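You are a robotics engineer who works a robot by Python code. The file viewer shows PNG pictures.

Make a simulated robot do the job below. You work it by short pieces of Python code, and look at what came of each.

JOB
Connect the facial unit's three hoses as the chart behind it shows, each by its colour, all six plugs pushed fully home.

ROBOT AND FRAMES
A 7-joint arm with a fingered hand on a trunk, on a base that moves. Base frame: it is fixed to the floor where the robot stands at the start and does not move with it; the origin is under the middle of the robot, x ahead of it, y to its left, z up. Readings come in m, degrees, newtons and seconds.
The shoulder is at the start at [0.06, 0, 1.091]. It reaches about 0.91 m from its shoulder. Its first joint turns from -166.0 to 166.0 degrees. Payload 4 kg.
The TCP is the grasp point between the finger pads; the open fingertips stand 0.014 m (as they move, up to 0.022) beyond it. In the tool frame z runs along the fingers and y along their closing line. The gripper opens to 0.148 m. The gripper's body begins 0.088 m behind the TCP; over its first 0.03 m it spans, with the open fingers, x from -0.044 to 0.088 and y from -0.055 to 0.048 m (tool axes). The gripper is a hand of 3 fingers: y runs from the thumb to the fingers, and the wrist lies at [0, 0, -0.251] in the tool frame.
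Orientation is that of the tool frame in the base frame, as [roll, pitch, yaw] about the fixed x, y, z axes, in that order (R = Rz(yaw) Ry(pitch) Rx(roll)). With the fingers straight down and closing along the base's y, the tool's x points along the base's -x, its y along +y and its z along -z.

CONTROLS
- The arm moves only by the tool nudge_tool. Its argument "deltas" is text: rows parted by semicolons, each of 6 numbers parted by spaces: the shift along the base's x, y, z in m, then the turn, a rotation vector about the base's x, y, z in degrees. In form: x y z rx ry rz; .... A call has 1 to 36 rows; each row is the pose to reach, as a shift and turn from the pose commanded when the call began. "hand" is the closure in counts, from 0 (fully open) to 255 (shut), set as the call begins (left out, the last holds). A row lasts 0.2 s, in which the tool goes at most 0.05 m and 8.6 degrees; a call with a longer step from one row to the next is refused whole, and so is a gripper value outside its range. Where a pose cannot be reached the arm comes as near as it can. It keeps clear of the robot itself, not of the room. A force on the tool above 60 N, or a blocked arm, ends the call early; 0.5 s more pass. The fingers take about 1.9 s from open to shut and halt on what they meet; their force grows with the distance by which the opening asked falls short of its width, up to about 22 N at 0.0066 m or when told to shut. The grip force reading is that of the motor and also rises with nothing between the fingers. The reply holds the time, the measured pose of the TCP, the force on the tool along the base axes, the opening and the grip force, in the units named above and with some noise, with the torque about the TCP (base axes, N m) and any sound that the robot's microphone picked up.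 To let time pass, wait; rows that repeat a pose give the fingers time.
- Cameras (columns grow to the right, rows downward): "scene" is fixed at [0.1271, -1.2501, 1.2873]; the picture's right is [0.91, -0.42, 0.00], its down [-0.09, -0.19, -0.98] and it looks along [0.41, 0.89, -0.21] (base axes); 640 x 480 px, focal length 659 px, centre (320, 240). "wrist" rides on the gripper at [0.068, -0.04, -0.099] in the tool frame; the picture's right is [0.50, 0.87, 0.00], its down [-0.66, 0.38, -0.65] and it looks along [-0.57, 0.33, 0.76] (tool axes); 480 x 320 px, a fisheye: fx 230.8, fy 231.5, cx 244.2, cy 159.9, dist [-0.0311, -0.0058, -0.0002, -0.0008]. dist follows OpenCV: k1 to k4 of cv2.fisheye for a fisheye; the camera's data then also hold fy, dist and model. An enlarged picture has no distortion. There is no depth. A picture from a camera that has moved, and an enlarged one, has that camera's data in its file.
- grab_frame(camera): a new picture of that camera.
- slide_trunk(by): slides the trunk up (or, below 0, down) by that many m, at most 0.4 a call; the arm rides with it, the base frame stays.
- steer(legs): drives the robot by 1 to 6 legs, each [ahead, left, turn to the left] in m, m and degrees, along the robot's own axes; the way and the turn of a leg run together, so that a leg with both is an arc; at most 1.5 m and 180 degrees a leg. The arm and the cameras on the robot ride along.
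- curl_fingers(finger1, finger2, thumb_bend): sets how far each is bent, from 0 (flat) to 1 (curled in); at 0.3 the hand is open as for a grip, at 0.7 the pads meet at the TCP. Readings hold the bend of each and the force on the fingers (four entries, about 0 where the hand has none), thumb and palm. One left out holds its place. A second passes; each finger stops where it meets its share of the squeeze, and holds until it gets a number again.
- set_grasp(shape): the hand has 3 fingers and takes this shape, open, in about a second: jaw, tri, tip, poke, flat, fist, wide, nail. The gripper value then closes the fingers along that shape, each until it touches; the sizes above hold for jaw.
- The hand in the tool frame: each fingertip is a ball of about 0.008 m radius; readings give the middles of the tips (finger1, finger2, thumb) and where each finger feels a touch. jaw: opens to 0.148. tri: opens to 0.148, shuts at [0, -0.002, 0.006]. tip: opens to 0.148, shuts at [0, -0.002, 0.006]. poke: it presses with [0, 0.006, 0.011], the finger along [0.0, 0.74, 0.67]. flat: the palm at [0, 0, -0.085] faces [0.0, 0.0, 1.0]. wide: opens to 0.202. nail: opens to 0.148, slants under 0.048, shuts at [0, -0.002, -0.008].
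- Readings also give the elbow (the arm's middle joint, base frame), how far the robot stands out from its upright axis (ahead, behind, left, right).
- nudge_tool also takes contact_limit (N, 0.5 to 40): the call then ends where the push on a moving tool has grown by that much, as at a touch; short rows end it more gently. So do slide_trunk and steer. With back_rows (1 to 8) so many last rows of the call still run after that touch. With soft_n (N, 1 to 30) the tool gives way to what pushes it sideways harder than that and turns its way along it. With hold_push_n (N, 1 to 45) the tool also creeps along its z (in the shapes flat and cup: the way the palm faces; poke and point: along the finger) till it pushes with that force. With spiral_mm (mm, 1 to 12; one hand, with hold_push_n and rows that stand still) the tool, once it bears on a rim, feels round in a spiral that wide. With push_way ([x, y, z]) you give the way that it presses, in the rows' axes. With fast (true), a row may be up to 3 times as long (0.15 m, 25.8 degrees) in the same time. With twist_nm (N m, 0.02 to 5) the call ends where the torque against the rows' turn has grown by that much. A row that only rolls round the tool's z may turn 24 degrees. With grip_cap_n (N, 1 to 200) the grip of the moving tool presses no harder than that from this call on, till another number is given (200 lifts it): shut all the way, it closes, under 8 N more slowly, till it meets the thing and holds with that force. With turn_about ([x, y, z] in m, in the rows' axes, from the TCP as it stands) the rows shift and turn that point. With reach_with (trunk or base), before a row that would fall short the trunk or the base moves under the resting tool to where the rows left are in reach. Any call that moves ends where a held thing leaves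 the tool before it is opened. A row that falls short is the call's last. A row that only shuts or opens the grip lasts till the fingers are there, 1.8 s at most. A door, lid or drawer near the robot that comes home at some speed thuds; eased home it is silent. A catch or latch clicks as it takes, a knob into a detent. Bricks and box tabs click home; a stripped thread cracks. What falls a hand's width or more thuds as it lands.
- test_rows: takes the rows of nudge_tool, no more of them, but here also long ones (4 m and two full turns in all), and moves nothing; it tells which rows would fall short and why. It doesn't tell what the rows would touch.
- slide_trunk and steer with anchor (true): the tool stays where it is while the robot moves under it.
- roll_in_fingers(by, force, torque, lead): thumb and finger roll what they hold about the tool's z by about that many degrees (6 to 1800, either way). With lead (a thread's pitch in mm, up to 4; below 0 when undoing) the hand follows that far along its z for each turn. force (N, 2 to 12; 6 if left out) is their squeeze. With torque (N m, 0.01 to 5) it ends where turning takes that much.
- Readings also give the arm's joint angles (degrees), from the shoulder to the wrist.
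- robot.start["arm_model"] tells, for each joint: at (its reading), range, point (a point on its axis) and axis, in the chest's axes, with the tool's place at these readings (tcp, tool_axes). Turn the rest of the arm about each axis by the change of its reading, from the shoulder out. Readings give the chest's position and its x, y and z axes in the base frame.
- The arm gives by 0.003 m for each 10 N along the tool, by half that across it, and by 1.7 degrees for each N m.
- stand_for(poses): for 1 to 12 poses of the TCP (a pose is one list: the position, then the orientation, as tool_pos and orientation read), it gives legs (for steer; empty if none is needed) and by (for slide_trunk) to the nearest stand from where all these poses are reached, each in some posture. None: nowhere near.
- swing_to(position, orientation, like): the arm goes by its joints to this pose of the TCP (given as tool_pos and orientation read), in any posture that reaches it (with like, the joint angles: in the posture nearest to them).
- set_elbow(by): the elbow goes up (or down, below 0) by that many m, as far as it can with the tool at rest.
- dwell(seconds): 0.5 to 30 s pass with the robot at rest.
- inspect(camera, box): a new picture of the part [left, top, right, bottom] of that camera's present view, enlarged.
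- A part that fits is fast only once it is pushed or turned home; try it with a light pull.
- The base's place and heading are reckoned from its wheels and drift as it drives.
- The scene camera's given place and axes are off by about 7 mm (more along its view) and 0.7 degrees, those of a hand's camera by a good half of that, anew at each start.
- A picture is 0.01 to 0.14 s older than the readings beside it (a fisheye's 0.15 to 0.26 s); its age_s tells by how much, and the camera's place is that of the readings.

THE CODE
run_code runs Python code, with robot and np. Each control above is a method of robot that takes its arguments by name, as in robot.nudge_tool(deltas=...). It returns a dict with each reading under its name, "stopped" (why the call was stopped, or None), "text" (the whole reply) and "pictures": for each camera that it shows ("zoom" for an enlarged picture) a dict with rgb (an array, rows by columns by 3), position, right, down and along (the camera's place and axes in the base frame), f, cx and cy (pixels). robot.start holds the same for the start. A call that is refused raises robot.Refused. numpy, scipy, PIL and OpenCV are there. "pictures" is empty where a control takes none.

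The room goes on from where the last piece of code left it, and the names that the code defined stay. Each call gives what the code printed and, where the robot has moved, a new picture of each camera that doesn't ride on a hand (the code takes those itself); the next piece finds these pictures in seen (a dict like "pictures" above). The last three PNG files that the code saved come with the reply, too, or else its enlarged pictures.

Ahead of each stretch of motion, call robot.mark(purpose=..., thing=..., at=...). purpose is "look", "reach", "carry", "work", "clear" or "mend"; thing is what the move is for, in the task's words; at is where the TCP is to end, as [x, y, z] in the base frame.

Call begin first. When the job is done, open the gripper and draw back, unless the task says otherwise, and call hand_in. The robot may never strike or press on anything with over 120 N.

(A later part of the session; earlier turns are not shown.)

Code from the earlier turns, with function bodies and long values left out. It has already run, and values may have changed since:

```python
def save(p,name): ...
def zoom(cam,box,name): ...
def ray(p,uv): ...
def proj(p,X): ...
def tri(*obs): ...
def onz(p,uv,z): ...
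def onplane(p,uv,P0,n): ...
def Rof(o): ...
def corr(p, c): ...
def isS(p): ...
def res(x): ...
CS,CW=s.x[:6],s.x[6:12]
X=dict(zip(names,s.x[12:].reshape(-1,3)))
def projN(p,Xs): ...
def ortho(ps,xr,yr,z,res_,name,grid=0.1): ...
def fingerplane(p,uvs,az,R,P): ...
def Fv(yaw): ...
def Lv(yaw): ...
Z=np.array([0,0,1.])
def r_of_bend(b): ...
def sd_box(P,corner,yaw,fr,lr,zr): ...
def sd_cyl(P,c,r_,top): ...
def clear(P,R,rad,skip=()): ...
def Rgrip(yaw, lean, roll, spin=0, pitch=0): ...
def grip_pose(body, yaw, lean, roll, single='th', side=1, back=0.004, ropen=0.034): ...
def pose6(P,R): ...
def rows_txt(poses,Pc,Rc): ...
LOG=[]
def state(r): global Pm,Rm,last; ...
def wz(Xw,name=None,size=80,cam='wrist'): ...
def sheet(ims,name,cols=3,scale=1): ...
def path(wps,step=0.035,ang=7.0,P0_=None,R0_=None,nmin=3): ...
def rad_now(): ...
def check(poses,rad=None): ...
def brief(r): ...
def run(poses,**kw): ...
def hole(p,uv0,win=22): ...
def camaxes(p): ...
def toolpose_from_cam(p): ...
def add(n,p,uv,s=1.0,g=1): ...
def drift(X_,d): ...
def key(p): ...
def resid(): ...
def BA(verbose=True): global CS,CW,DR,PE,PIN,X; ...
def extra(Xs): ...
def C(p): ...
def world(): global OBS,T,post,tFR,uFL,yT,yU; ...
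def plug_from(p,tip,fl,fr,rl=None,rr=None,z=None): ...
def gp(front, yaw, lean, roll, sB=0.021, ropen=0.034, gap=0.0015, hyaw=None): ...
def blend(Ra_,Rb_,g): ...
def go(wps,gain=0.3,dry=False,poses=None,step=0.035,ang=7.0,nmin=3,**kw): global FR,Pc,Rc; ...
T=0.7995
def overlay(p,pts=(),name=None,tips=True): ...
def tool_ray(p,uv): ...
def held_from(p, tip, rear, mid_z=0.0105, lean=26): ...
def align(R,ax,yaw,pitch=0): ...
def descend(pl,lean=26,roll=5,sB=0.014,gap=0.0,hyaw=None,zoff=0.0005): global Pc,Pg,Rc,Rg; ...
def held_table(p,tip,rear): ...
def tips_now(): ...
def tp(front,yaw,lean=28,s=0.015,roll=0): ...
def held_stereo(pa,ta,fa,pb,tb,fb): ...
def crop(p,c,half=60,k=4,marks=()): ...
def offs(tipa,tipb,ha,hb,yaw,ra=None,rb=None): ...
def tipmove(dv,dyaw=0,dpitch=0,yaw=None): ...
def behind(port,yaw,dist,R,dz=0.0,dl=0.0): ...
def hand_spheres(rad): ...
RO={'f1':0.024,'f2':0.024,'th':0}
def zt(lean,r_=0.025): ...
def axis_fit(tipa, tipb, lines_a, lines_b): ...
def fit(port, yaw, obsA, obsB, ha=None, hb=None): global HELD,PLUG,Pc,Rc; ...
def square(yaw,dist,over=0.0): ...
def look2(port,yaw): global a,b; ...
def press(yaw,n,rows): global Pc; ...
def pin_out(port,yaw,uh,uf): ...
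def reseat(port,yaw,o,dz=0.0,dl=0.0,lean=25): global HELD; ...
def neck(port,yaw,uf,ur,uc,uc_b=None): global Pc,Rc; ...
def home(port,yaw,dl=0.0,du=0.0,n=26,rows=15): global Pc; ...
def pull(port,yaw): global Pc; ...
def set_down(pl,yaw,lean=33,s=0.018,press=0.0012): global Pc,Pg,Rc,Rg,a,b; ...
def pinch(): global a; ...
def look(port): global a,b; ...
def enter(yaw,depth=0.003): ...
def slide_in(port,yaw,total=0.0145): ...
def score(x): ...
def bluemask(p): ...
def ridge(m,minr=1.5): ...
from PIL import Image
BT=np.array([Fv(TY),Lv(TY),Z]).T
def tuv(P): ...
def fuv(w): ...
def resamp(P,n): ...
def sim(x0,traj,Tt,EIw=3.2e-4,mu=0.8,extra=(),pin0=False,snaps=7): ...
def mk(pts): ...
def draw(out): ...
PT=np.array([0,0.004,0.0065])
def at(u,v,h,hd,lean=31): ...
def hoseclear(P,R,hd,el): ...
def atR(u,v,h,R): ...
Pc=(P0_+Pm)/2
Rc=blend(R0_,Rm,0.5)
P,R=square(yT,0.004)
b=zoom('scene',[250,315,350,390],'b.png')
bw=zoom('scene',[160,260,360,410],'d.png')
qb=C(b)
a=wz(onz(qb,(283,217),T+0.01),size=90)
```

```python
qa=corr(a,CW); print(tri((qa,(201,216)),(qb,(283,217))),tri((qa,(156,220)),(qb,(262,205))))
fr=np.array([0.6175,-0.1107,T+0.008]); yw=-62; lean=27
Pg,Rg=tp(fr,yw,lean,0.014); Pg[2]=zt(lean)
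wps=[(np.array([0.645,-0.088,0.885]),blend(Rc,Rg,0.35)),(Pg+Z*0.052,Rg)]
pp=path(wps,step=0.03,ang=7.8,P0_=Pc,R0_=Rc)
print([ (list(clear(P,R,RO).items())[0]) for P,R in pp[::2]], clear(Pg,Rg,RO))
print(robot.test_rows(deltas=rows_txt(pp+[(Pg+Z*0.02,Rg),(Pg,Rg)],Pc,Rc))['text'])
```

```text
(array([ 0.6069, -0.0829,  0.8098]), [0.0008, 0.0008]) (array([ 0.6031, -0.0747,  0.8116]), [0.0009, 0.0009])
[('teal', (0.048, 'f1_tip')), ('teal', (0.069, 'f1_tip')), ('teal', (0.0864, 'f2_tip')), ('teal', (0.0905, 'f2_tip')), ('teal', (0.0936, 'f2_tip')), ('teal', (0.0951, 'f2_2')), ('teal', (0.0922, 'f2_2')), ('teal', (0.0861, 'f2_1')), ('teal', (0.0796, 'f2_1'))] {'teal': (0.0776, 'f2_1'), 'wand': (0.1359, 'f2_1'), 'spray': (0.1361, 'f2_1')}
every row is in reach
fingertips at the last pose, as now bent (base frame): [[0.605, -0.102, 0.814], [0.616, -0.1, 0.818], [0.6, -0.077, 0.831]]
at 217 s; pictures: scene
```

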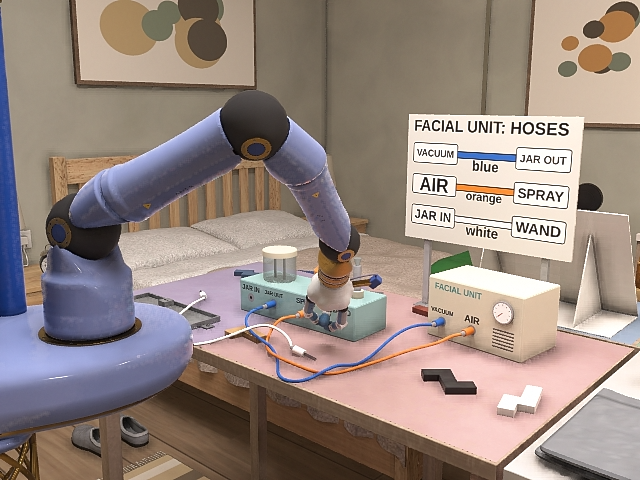

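```python
robot.mark(purpose='mend',thing='white hose plug (pick it up again)',at=list(Pg))
r=robot.curl_fingers(finger1=0.62,finger2=0.62); state(r)
r=go(None,poses=pp)
a=wz(fr,size=150); b=wz(fr,size=90,cam='scene')
sheet([crop(a,proj(corr(a,CW),fr),120,3),crop(b,proj(C(b),fr),120,3)],'c.png',2)
Image.fromarray(FR['rgb']).resize((1200,800),Image.LANCZOS).save('w.png')
```

```text
rows/clear (17, 0, ('teal', (0.048, 'f1_tip')))
{'t': 222.6, 'stopped': None, 'tool_pos': [0.6118, -0.1011, 0.8719], 'orientation': [-153.1, -0.1, -152.3], 'contact_force': [-0.3, 0.1, -0.1], 'torque': [-0.02, -0.01, -0.02], 'bend': [0.62, 0.62, 0.9], 'finger forces': [0.0, 0.0, 0.0, 0.0, 0.0, 0.0], 'fingertips': [[0.0198, 0.0107, 0.0058], [-0.0192, 0.0111, 0.0055], [-0.0005, 0.0196, -0.0184]], 'joint angles': [-9.0, 31.8, 18.3, 123.9, 118.8, -42.6, 139.2]}
["joints allow a turn about the tool's z of: [70.0, -320.0]"]
act-target [-0.0007  0.0007 -0.0006] [-0.0124  0.0863 -0.3013]
at 223 s; pictures: scene, c.png, w.png
```

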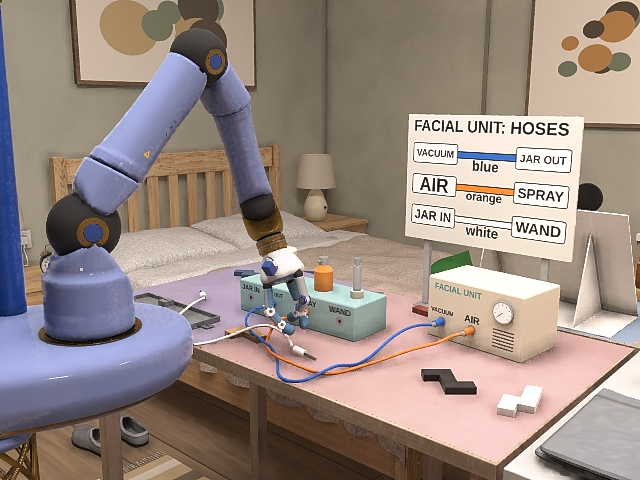

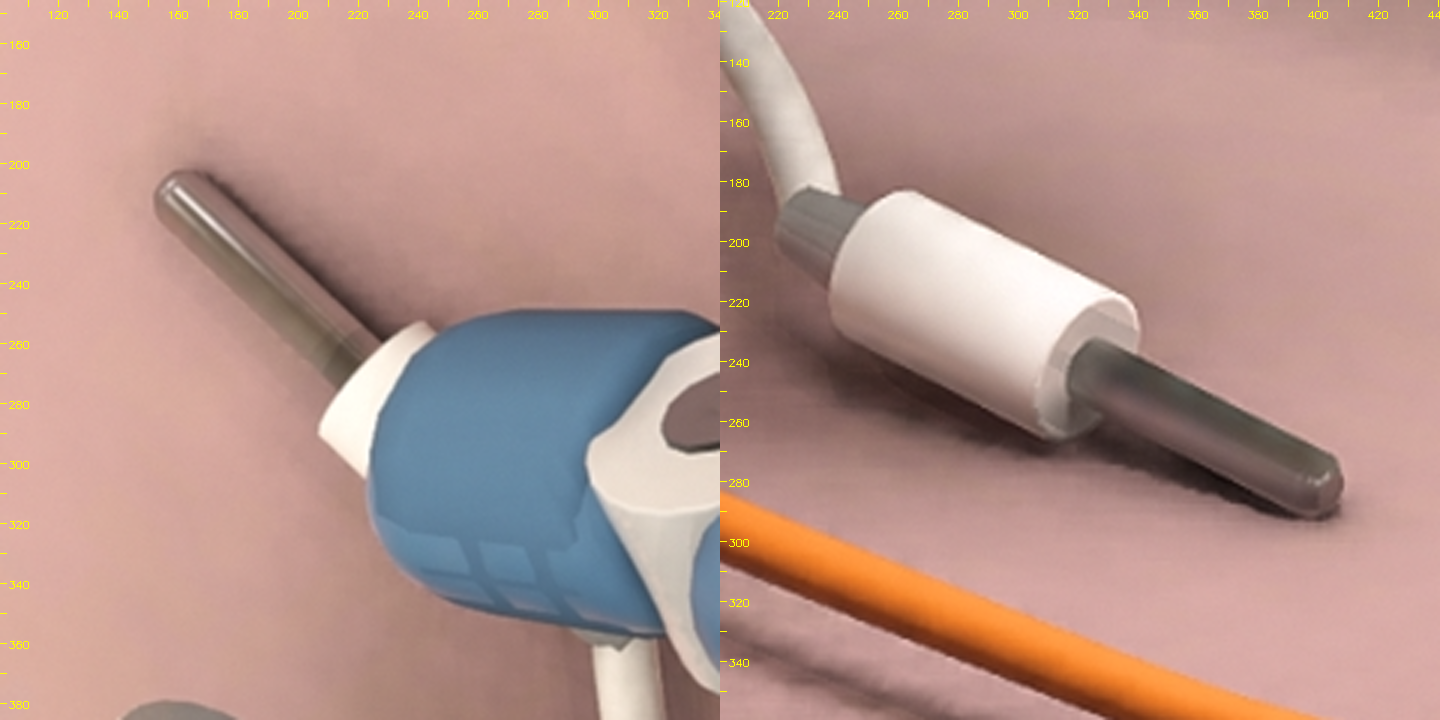

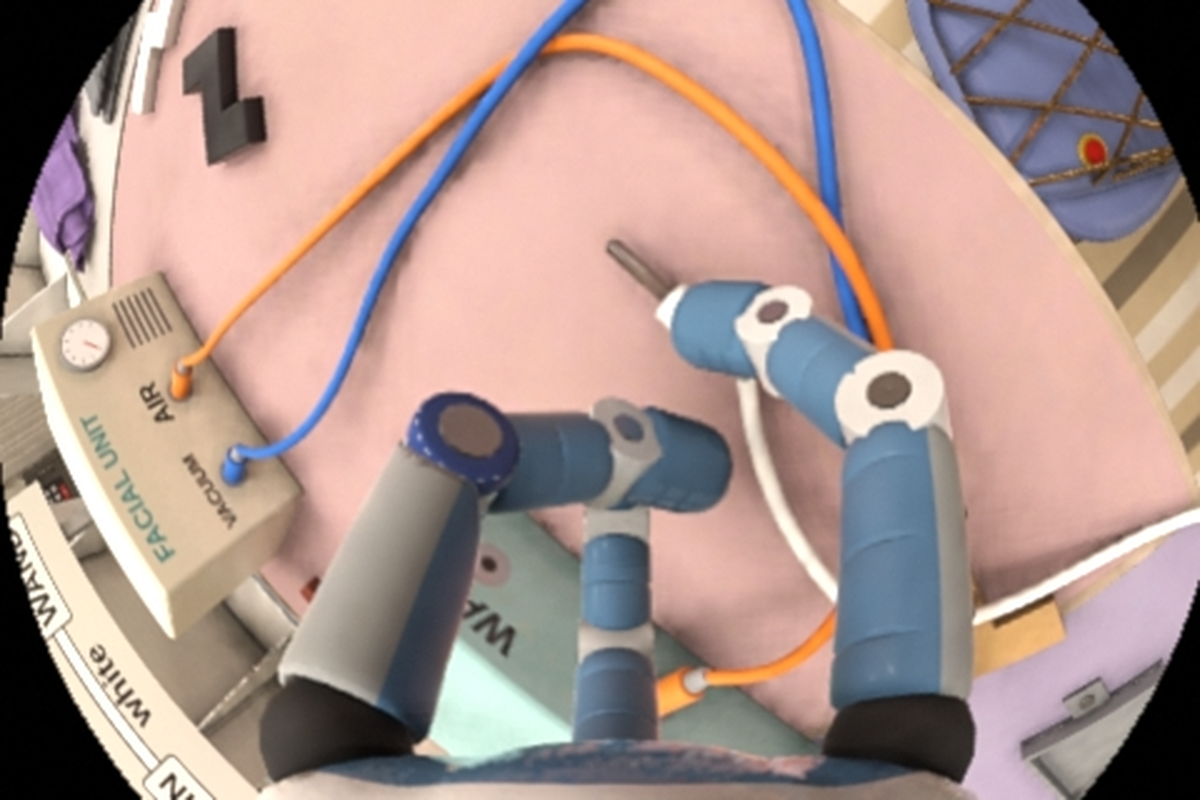

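```python
qa=corr(a,CW); qb=C(b)
t_,e=tri((qa,(162,211)),(qb,(398,281))); f_,e2=tri((qa,(224.5,271)),(qb,(323,242))); c_e,e3=tri((qa,(311,354)),(qb,(228,194)))
print(tuv(t_),e,tuv(f_),e2,tuv(c_e),e3)
ax=(t_-c_e)/np.linalg.norm(t_-c_e); print('len',np.linalg.norm(t_-c_e),'yaw',np.degrees(np.arctan2(ax[1],ax[0])),'pitch',np.degrees(np.arcsin(ax[2])))
t2=onz(qa,(162,211),T+0.0035); f2=onz(qa,(224.5,271),T+0.008); print(t2,f2,np.degrees(np.arctan2(*(t2-f2)[[1,0]])),np.linalg.norm(t2-f2))
sc=resamp(np.array([(420,275,0),(405,245,0),(380,222,0),(340,209,0),(290,217,0),(230,240,0),(170,262,0),(110,270,0)],float),120)[:,:2]
qf=corr(FR,CW); qs=C(bw)
for uv in [(748,385),(757,450),(790,530),(835,590),(975,615),(1100,565),(1195,522)]:
    res=[tri((qf,np.array(uv)/2.5),(qs,s)) for s in sc]; k=np.argmin([r_[1][0] for r_ in res]); print(uv,tuv(res[k][0]).round(3),res[k][1],sc[k].round())
```

```text
[ 0.5259 -0.3723  0.0019] [0.0004, 0.0004] [ 0.5242 -0.3456  0.0067] [0.0003, 0.0003] [ 0.5219 -0.3109  0.0126] [0.0001, 0.0001]
len 0.06239228210910046 yaw -62.85874566686812 pitch -9.841949049987685
[ 0.6293 -0.1326  0.803 ] [ 0.6174 -0.1091  0.8075] -63.22293569873298 0.026808743347674562
(748, 385) [ 0.521 -0.31   0.02 ] [0.0, 0.0] [417. 267.]
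(757, 450) [ 0.538 -0.291  0.015] [0.0, 0.0] [415. 261.]
(790, 530) [ 0.545 -0.265  0.026] [0.0002, 0.0002] [394. 233.]
(835, 590) [ 0.546 -0.238  0.031] [0.0003, 0.0003] [367. 215.]
(975, 615) [ 0.517 -0.188  0.023] [0.0003, 0.0003] [281. 220.]
(1100, 565) [ 0.469 -0.151  0.002] [0.0001, 0.0001] [191. 255.]
(1195, 522) [ 0.42  -0.129 -0.001] [0.0003, 0.0003] [110. 270.]
at 223 s; pictures: none, as the robot has not moved
```

```python
lean=19; yw=-63
P0_,R0_=toolpose_from_cam(a); Pc=(P0_+Pm)/2; Rc=blend(R0_,Rm,0.5)
Pg,Rg=tp(f2,yw,lean,0.0125); Pg[2]=zt(lean,0.023)-0.0012
hs=[0.045,0.033,0.020,0.009,0.0025,0.0]; ks=[0.25,0.7,1,1,1,1]
pp=[]
for h,k in zip(hs,ks):
    P=Pc*(1-k)+Pg*k; P[2]=Pg[2]+h; pp.append((P,blend(Rc,Rg,k)))
print(Pc,Pg)
r=go(None,poses=pp,gain=0.2)
a=wz(f2,size=150); b=wz(f2,size=90,cam='scene'); sheet([overlay(a),overlay(b)],'c.png',2)
```

```text
[ 0.6122 -0.1013  0.8717] [ 0.6143 -0.1029  0.8176]
rows/clear (6, 2, ('teal', (0.0769, 'f2_1')))
{'t': 224.3, 'stopped': None, 'tool_pos': [0.6133, -0.1027, 0.8182], 'orientation': [-161.1, 0.3, -152.6], 'contact_force': [-0.4, 0.6, 3.2], 'torque': [-0.01, 0.03, 0.0], 'bend': [0.62, 0.63, 0.89], 'finger forces': [1.6, 1.2, 0.0, 0.0, 0.1, 0.1], 'fingertips': [[0.0198, 0.0107, 0.0058], [-0.0192, 0.0111, 0.0055], [0.0004, 0.0195, -0.0191]], 'joint angles': [-5.2, 38.3, 16.7, 122.8, 117.1, -32.9, 138.2]}
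['touch: [[0.0159, 0.0138, 0.0151], [-0.0157, 0.0132, 0.0148], -]', "joints allow a turn about the tool's z of: [70.0, -320.0]"]
act-target [-0.0006 -0.0002  0.0008] [ 0.189  -0.2893  0.3755]
at 224 s; pictures: scene, c.png
```

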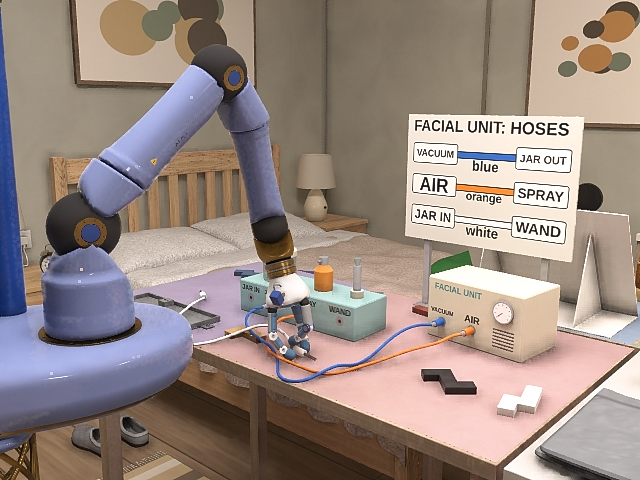

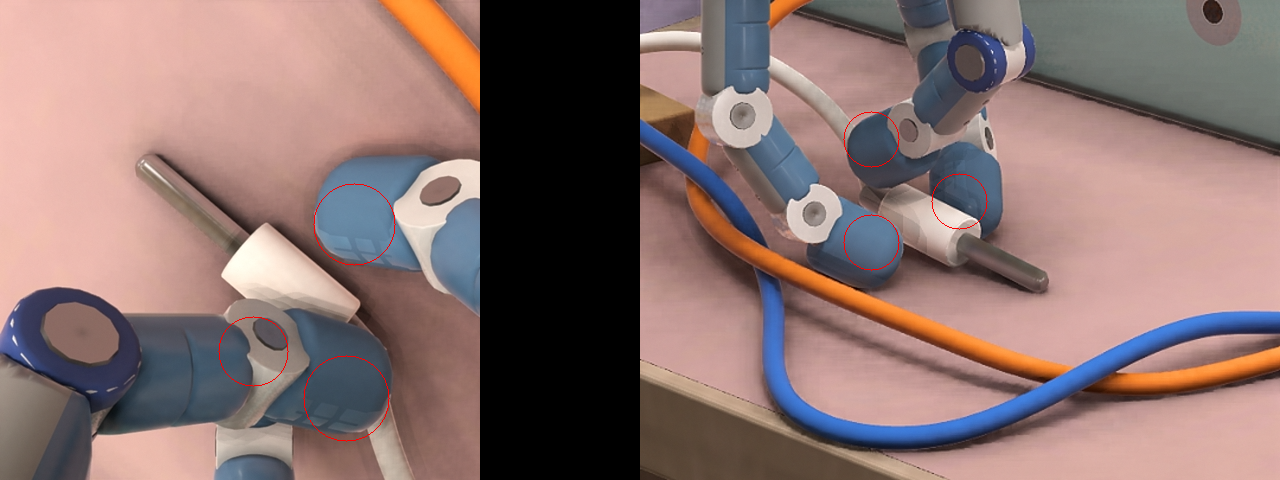

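```python
for v in (0.668,0.70):
    r=robot.curl_fingers(finger1=v,finger2=v); state(r); brief(r)
ft=np.array(last['fingertips']); ff=last['finger forces']
if min(ff[:2])>2.3 and abs(ft[0,0]+ft[1,0])<0.005:
    r=robot.curl_fingers(finger1=0.75,finger2=0.75); state(r); brief(r)
a=wz(f2,size=150); b=wz(f2,size=80,cam='scene'); sheet([crop(a,(250,250),130,3),crop(b,(330,240),130,3)],'c.png',2)
```

```text
{'t': 225.3, 'stopped': None, 'tool_pos': [0.6136, -0.102, 0.8196], 'orientation': [-161.1, 0.3, -152.7], 'contact_force': [-0.1, 0.4, 7.0], 'torque': [0.03, 0.03, 0.01], 'bend': [0.65, 0.64, 0.91], 'finger forces': [5.2, 2.3, 0.0, 0.1, 0.0, 0.1], 'fingertips': [[0.0139, 0.0088, 0.0075], [-0.0161, 0.0086, 0.0073], [0.0003, 0.0193, -0.0166]], 'joint angles': [-5.1, 38.1, 16.8, 122.8, 117.4, -33.0, 138.0]}
['mean force: [-0.26, 0.16, 5.27]', 'touch: [[0.0098, 0.0126, 0.0162], [-0.0129, 0.0119, 0.016], -]']
{'t': 226.5, 'stopped': None, 'tool_pos': [0.6122, -0.1016, 0.8214], 'orientation': [-161.1, 0.4, -152.5], 'contact_force': [-2.8, 2.3, 8.7], 'torque': [0.11, 0.01, -0.03], 'bend': [0.66, 0.65, 0.89], 'finger forces': [8.0, 9.0, 0.1, 0.1, 0.1, 0.0], 'fingertips': [[0.0119, 0.0045, 0.0095], [-0.0143, 0.0062, 0.0099], [-0.0007, 0.019, -0.0182]], 'joint angles': [-5.1, 38.0, 16.9, 122.9, 117.4, -33.0, 138.0]}
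['mean force: [-1.23, 2.03, 7.08]', 'touch: [[0.007, 0.0059, 0.0127], [-0.0106, 0.0078, 0.014], -]']
{'t': 227.5, 'stopped': None, 'tool_pos': [0.6135, -0.1018, 0.819], 'orientation': [-161.0, 0.4, -152.6], 'contact_force': [-0.6, 1.8, 2.9], 'torque': [0.04, -0.03, 0.04], 'bend': [0.67, 0.66, 0.9], 'finger forces': [8.3, 9.9, 0.0, 0.0, 0.0, 0.0], 'fingertips': [[0.0127, 0.0017, 0.0082], [-0.0129, 0.0038, 0.008], [-0.0005, 0.0188, -0.0194]], 'joint angles': [-5.3, 38.2, 16.6, 122.8, 117.1, -32.9, 138.3]}
['mean force: [-0.8, 1.49, 4.46]', 'touch: [[0.0062, 0.0032, 0.0093], [-0.0087, 0.0042, 0.0102], -]']
at 227 s; pictures: scene, c.png
```

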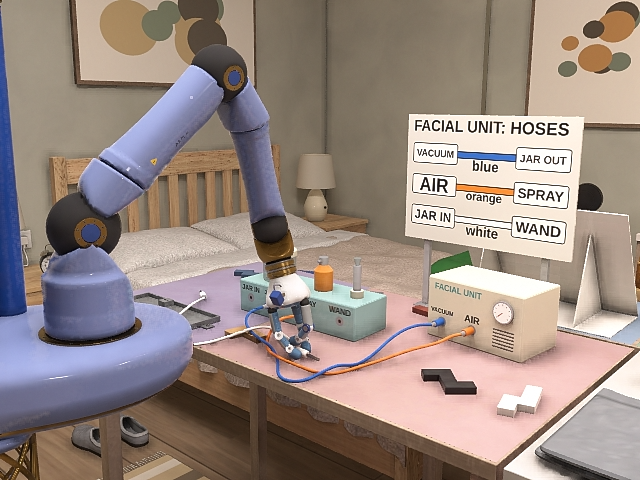

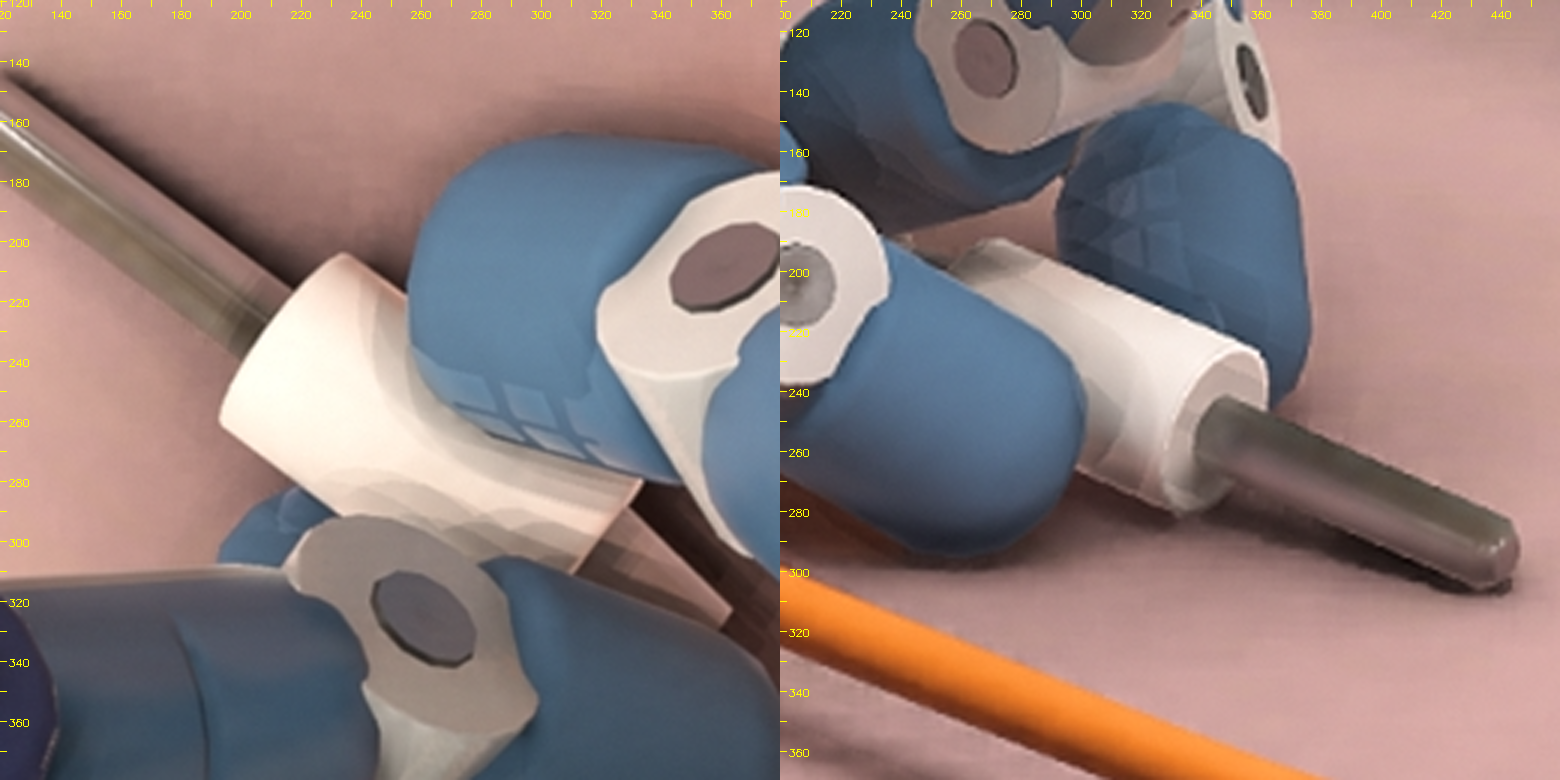

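```python
sheet([crop(a,(140,170),70,4)],'c.png',1)
qa=corr(a,CW); qb=C(b)
print(tri((qa,(213.5,231)),(qb,(345,254))))
```

```text
(array([ 0.6218, -0.1146,  0.8057]), [0.0003, 0.0003])
at 227 s; pictures: c.png
```

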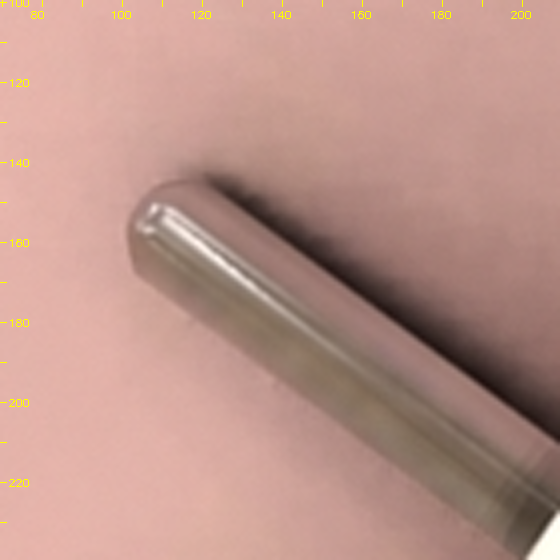

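```python
P0_,R0_=toolpose_from_cam(a); Pc=(P0_+Pm)/2; Rc=blend(R0_,Rm,0.5)
t_=onz(qa,(114,158),T+0.0035); f_=onz(qa,(213.5,231),T+0.0079); ax=(t_-f_)/np.linalg.norm(t_-f_); print(np.linalg.norm(t_-f_),np.degrees(np.arctan2(ax[1],ax[0])),np.degrees(np.arcsin(ax[2])),tri((qa,(114,158)),(qb,(434,292))),t_)
HELD=(R0_.T@(t_+ax*0.003-P0_),R0_.T@ax)
tch=np.array(last['touch'][:2],float).mean(0); w=tch-HELD[0]; print('pinch s',-w@HELD[1]-0.03,'off',R0_@(w-HELD[1]*(w@HELD[1])))
Rf=align(Rc,HELD[1],yT,pitch=-3); Pf=X['WAND']-Fv(yT)*0.016-Rf@HELD[0]; print(tuv(Pf+Rf@PT),Rf[:,2]@BT)
p0=tuv(Pc+Rc@PT); print(p0)
wps=[atR(p0[0]+0.004,p0[1],0.035,blend(Rc,Rf,0.08)),atR(0.56,-0.338,0.056,blend(Rc,Rf,0.55)),(Pf+Z*0.004,Rf)]
pp=path(wps,step=0.016,ang=6,P0_=Pc,R0_=Rc)
print([ (list(clear(P,R,rad_now()).items())[0]) for P,R in pp[::2]])
print(robot.test_rows(deltas=rows_txt(pp,Pc,Rc))['text'])
```

```text
0.02694795705330574 -57.82833820899455 -9.397196188150371 (array([ 0.6356, -0.1375,  0.8019]), [0.0003, 0.0003]) [ 0.6346 -0.1375  0.803 ]
pinch s 0.013412840972230743 off [ 0.0021  0.0016 -0.0015]
[ 0.5909 -0.3284  0.0425] [ 0.4293 -0.0044 -0.9032]
[ 0.5227 -0.3362  0.0118]
[('teal', (0.0827, 'f2_1')), ('teal', (0.0832, 'f2_1')), ('teal', (0.0833, 'f2_1')), ('teal', (0.0752, 'pin')), ('teal', (0.0591, 'pin')), ('teal', (0.0452, 'pin')), ('teal', (0.0324, 'pin')), ('teal', (0.0212, 'pin')), ('teal', (0.0157, 'pin'))]
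every row is in reach
fingertips at the last pose, as now bent (base frame): [[0.68, -0.078, 0.844], [0.669, -0.055, 0.844], [0.65, -0.076, 0.861]]
at 227 s; pictures: scene
```

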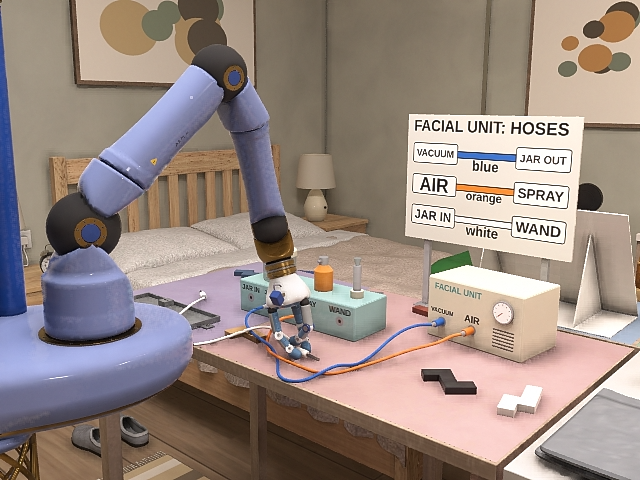

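```python
robot.mark(purpose='carry',thing='white hose plug to WAND',at=list(Pf))
r=go(None,poses=pp,gain=0.2)
look('WAND'); sheet([a,b],'d.png',2)
```

```text
rows/clear (17, 16, ('teal', (0.0157, 'pin')))
{'t': 231.3, 'stopped': None, 'tool_pos': [0.6737, -0.0676, 0.8514], 'orientation': [-154.4, 0.8, -69.6], 'contact_force': [0.2, -0.2, -0.2], 'torque': [-0.02, -0.01, 0.0], 'bend': [0.66, 0.66, 0.9], 'finger forces': [7.2, 7.3, 0.0, 0.0, 0.0, 0.1], 'fingertips': [[0.0129, 0.0024, 0.0078], [-0.0129, 0.0024, 0.0076], [0.0002, 0.0201, -0.0203]], 'joint angles': [12.6, 34.2, 23.7, 127.2, 55.9, -6.7, 107.0]}
['touch: [[0.0075, 0.0033, 0.0086], [-0.0082, 0.0034, 0.008], -]', "joints allow a turn about the tool's z of: [100.0, -360.0]"]
act-target [ 0.0001 -0.0015 -0.0027] [-0.1827 -0.1951 -0.4732]
pred a [[192.0, 212.0], [297.0, 288.0], [403.0, 366.0]] hole [128. 160.] b [[349.0, 230.0], [301.0, 245.0], [235.0, 265.0]] hole [382. 227.]
at 234 s; pictures: scene, c.png, d.png
```

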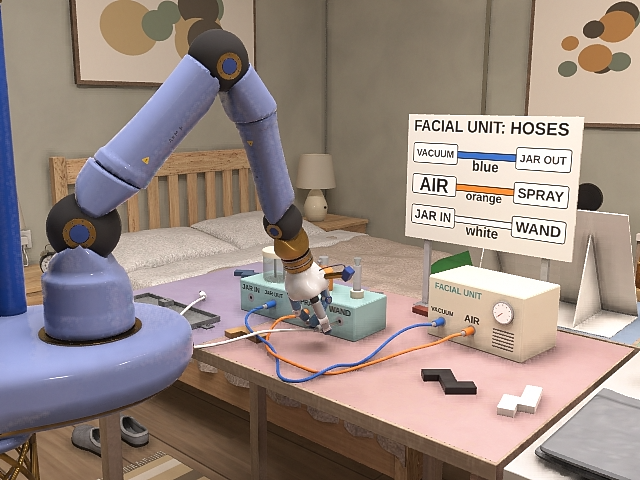

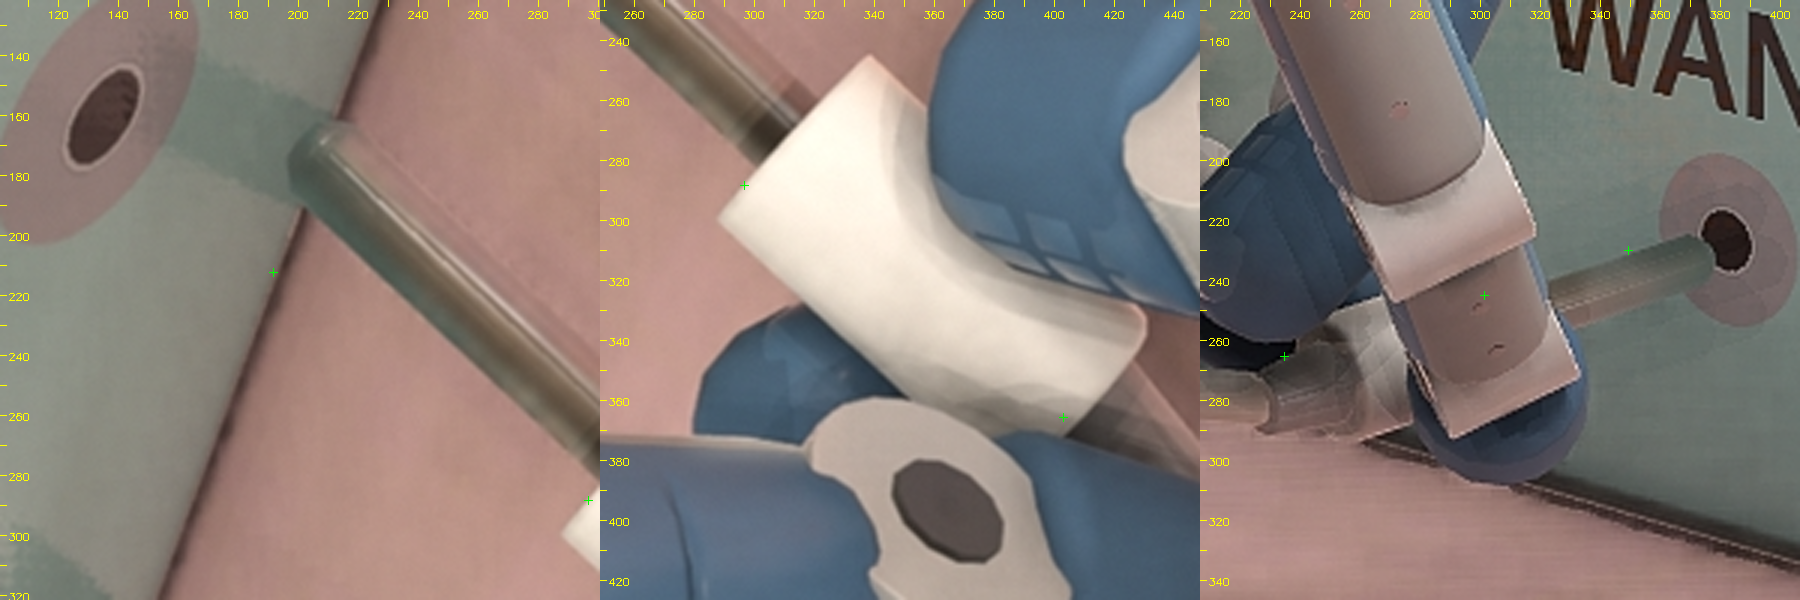

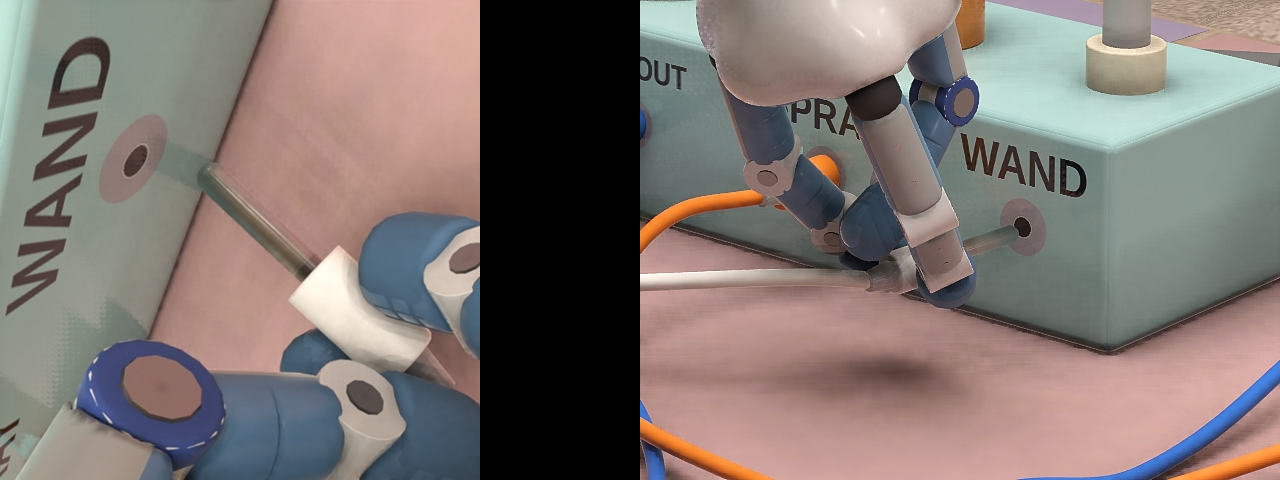

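```python
fit('WAND',yT,[(0,(211,177)),(0.027,(313.5,272)),(0.053,(408,361))],[(0,(370,233)),(0.063,(228,280))],(135,160),(382,227))
P,R=square(yT,0.005); print((P-Pc)@np.array([Fv(yT),Lv(yT),Z]).T)
r=go([(P,R)],step=0.01,ang=3,gain=0.2)
look('WAND')
```

```text
yaw 12.5+-0.5 pitch 4.2+-0.6 | hole-tip fwd 0.0163 left 0.0102 up -0.0049 | rms 0.46 hole [ 0.7283 -0.0426  0.8388] sd [0.0004 0.0006 0.0005] pinch s 0.014
[ 0.0107  0.0002 -0.0017]
rows/clear (7, 6, ('teal', (0.0053, 'pin')))
{'t': 239.5, 'stopped': 'stopped in row 7: the held thing left the tool; the commanded pose is now the measured one', 'tool_pos': [0.6812, -0.0631, 0.8562], 'orientation': [-157.7, 1.1, -59.1], 'contact_force': [0.3, -0.4, 0.2], 'torque': [0.01, 0.03, 0.0], 'bend': [0.7, 0.73, 0.92], 'finger forces': [0.0, 0.1, 0.0, 0.0, 0.0, 0.0], 'fingertips': [[0.0065, 0.003, 0.0056], [-0.0044, -0.0005, 0.0029], [-0.0003, 0.0199, -0.0207]], 'joint angles': [-2.5, 32.6, 4.4, 121.6, 52.8, 9.8, 103.9]}
["joints allow a turn about the tool's z of: [90.0, -360.0]", 'stopped in row 7: the held thing left the tool; the commanded pose is now the measured one']
act-target [-0.0019 -0.0003  0.0067] [ 0.4017 -0.9271 -2.4156]
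pred a [[190.0, 200.0], [292.0, 295.0], [386.0, 383.0]] hole [166. 162.] b [[351.0, 226.0], [300.0, 245.0], [231.0, 271.0]] hole [364. 239.]
at 240 s; pictures: scene, c.png
```

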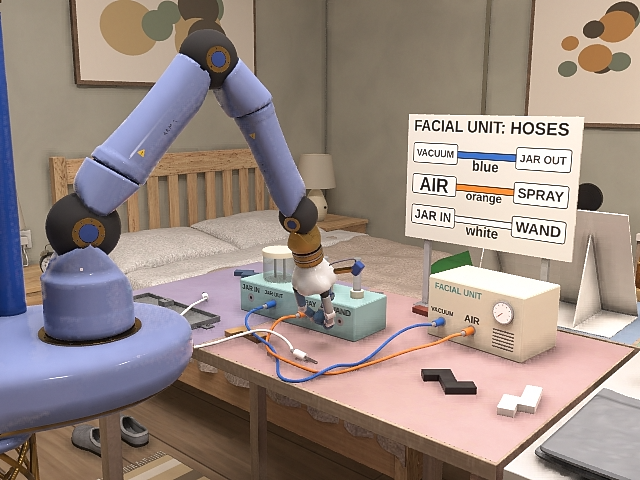

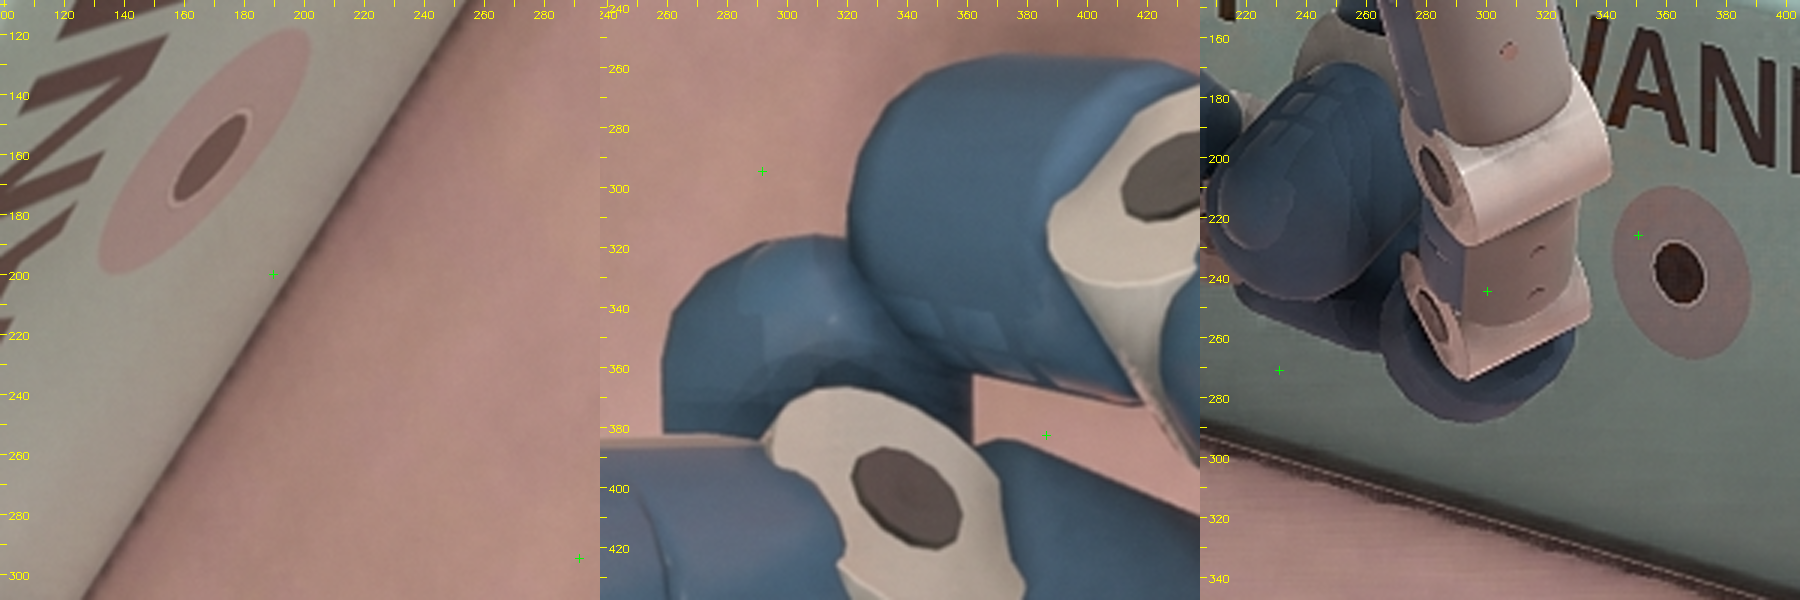

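```python
HELD=None
b=zoom('scene',[250,315,350,390],'b.png'); bw=zoom('scene',[160,260,360,410],'d.png')
Image.fromarray(FR['rgb']).resize((1200,800),Image.LANCZOS).save('w.png')
for i,r_ in enumerate(LOG):
    if r_['stopped'] and 'left' in r_['stopped']: print(r_['t'],r_['stopped'],r_['tool_pos'],r_.get('bend'),r_.get('heard'))
print(LOG[-2]['text']); print(LOG[-1]['text'])
```

```text
23.8 stopped in row 12: the held thing left the tool; the commanded pose is now the measured one [0.6394, -0.0989, 0.9233] [0.69, 0.69, 0.68] None
36.3 stopped in row 8: the held thing left the tool; the commanded pose is now the measured one [0.7671, -0.2613, 0.8713] [0.7, 0.69, 0.67] None
149.3 stopped in row 11: the held thing left the tool; the commanded pose is now the measured one [0.8896, -0.0592, 0.8994] [0.71, 0.71, 0.93] thud
217.4 stopped in row 3: the held thing left the tool; the commanded pose is now the measured one [0.6794, -0.0697, 0.857] [0.7, 0.73, 0.92] None
239.5 stopped in row 7: the held thing left the tool; the commanded pose is now the measured one [0.6812, -0.0631, 0.8562] [0.7, 0.73, 0.92] None
t: 231.3
tool_pos: [0.6737, -0.0676, 0.8514]
orientation: [-154.4, 0.8, -69.6]
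contact_force: [0.2, -0.2, -0.2]
torque: [-0.02, -0.01, 0.0]
finger_gap: 0.02
gripper_force: 7.1
shape: fingers
bend: [0.66, 0.66, 0.9]
finger forces: [7.2, 7.3, 0.0, 0.0, 0.0, 0.1]
fingertips: [[0.0129, 0.0024, 0.0078], [-0.0129, 0.0024, 0.0076], [0.0002, 0.0201, -0.0203]]
touch: [[0.0075, 0.0033, 0.0086], [-0.0082, 0.0034, 0.008], -]
joint angles: [12.6, 34.2, 23.7, 127.2, 55.9, -6.7, 107.0]
elbow: [0.4346, -0.1895, 1.3502]
joints allow a turn about the tool's z of: [100.0, -360.0]
trunk travel left (down, up): [-0.528, 0.062]
robot x, y, heading: [0.1579, -0.1548, -0.2]
stands out: [0.55, 0.332, 0.33, 0.309]
chest position: [0.158, -0.1562, 1.0987]
chest axes: [[1.0, -0.0048, -0.0001], [0.0048, 1.0, 0.0003], [0.0001, -0.0003, 1.0]]
t: 239.5
tool_pos: [0.6812, -0.0631, 0.8562]
orientation: [-157.7, 1.1, -59.1]
contact_force: [0.3, -0.4, 0.2]
torque: [0.01, 0.03, 0.0]
finger_gap: 0.0178
gripper_force: 0.1
shape: fingers
bend: [0.7, 0.73, 0.92]
finger forces: [0.0, 0.1, 0.0, 0.0, 0.0, 0.0]
fingertips: [[0.0065, 0.003, 0.0056], [-0.0044, -0.0005, 0.0029], [-0.0003, 0.0199, -0.0207]]
joint angles: [-2.5, 32.6, 4.4, 121.6, 52.8, 9.8, 103.9]
elbow: [0.4314, -0.1452, 1.3554]
joints allow a turn about the tool's z of: [90.0, -360.0]
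trunk travel left (down, up): [-0.528, 0.062]
robot x, y, heading: [0.1579, -0.1548, -0.2]
stands out: [0.58, 0.332, 0.33, 0.309]
chest position: [0.158, -0.156, 1.0987]
chest axes: [[1.0, -0.0048, -0.0002], [0.0048, 1.0, 0.0001], [0.0002, -0.0001, 1.0]]
stopped in row 7: the held thing left the tool; the commanded pose is now the measured one
at 240 s; pictures: b.png, d.png, w.png
```

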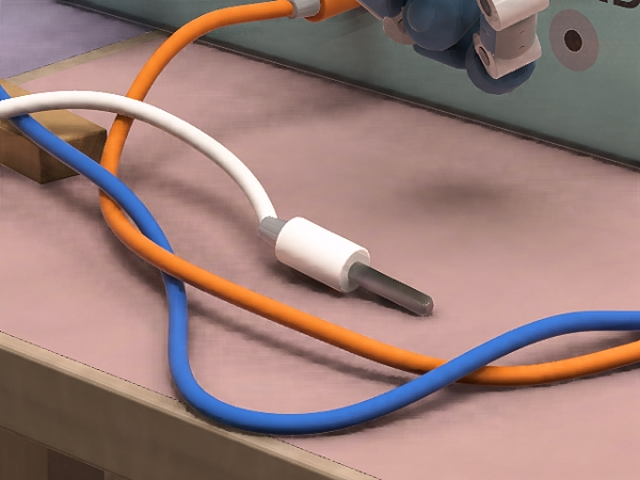

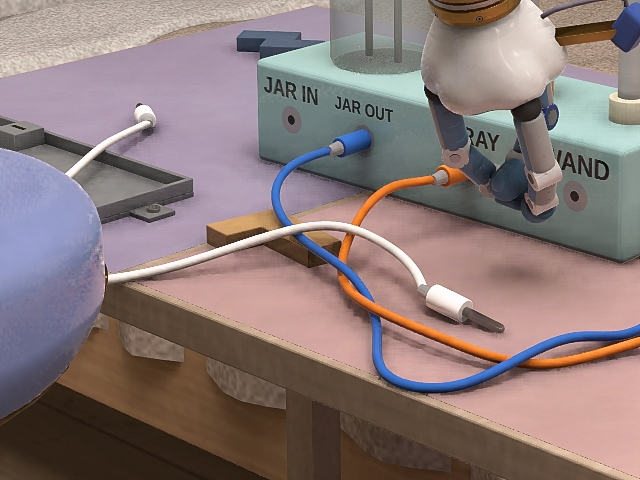

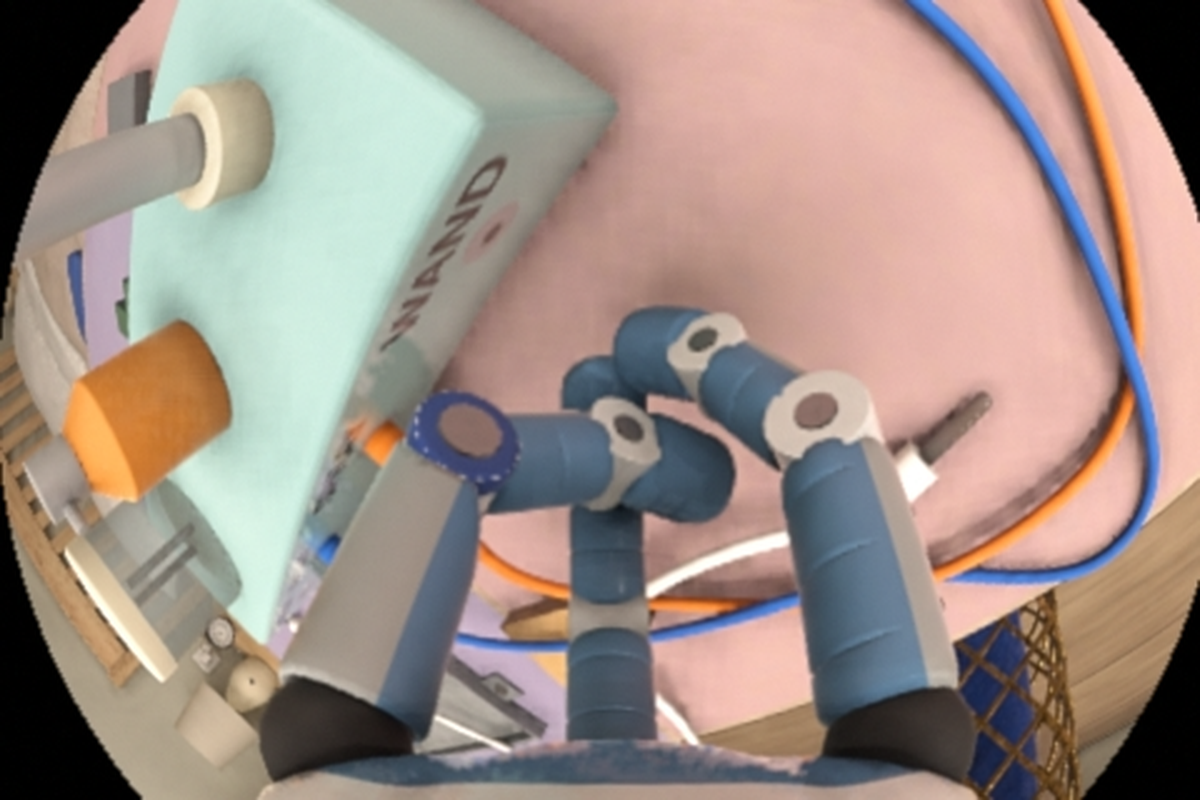

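```python
qb=C(b); t,f,r_=[onz(qb,u,T+h) for u,h in zip([(424,305),(355,272),(290,241)],(0.0035,0.008,0.012))]; d=t-r_; yw=float(np.degrees(np.arctan2(d[1],d[0]))); print(f,yw,np.linalg.norm(t-f),tuv(f))
fr=f+np.array([0,0.0016,0]); lean=19
Pg,Rg=tp(fr,yw,lean,0.0125); Pg[2]=zt(lean,0.021)
wps=[(np.array([0.648,-0.088,0.872]),blend(Rc,Rg,0.38)),(Pg+Z*0.040,Rg)]
robot.mark(purpose='mend',thing='white hose plug (pick it up again)',at=list(Pg))
r=robot.curl_fingers(finger1=0.628,finger2=0.628); state(r)
r=go(wps,step=0.03,ang=7.8)
a=wz(fr,size=150); b=wz(fr,size=90,cam='scene')
sheet([crop(a,proj(corr(a,CW),fr),120,3),crop(b,proj(C(b),fr),120,3)],'c.png',2)
Image.fromarray(FR['rgb']).resize((1200,800),Image.LANCZOS).save('w.png')
```

```text
[ 0.6116 -0.1306  0.8075] -60.21048958569406 0.026188087874104957 [ 0.5094 -0.3628  0.008 ]
rows/clear (14, 0, ('teal', (0.042, 'th_1')))
{'t': 244.0, 'stopped': None, 'tool_pos': [0.6174, -0.1099, 0.8677], 'orientation': [-160.5, 0.8, -132.9], 'contact_force': [0.2, -0.6, -1.1], 'torque': [-0.03, 0.02, -0.01], 'bend': [0.62, 0.62, 0.91], 'finger forces': [0.1, 0.0, 0.0, 0.0, 0.0, 0.0], 'fingertips': [[0.0199, 0.011, 0.0061], [-0.0192, 0.0108, 0.0059], [0.0002, 0.0187, -0.017]], 'joint angles': [-79.4, 87.5, -89.5, 128.8, 91.6, 68.7, 172.7]}
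['out of reach, approached as far as the arm can: row 12 (row 12: joint 7 at its end (1 is at the shoulder); short by 0.009 m and 9.0 degrees)', "joints allow a turn about the tool's z of: [0.0, -340.0]"]
act-target [0.0103 0.0124 0.0097] [ 0.0664 -0.9793 17.2752]
at 244 s; pictures: scene, c.png, w.png
```

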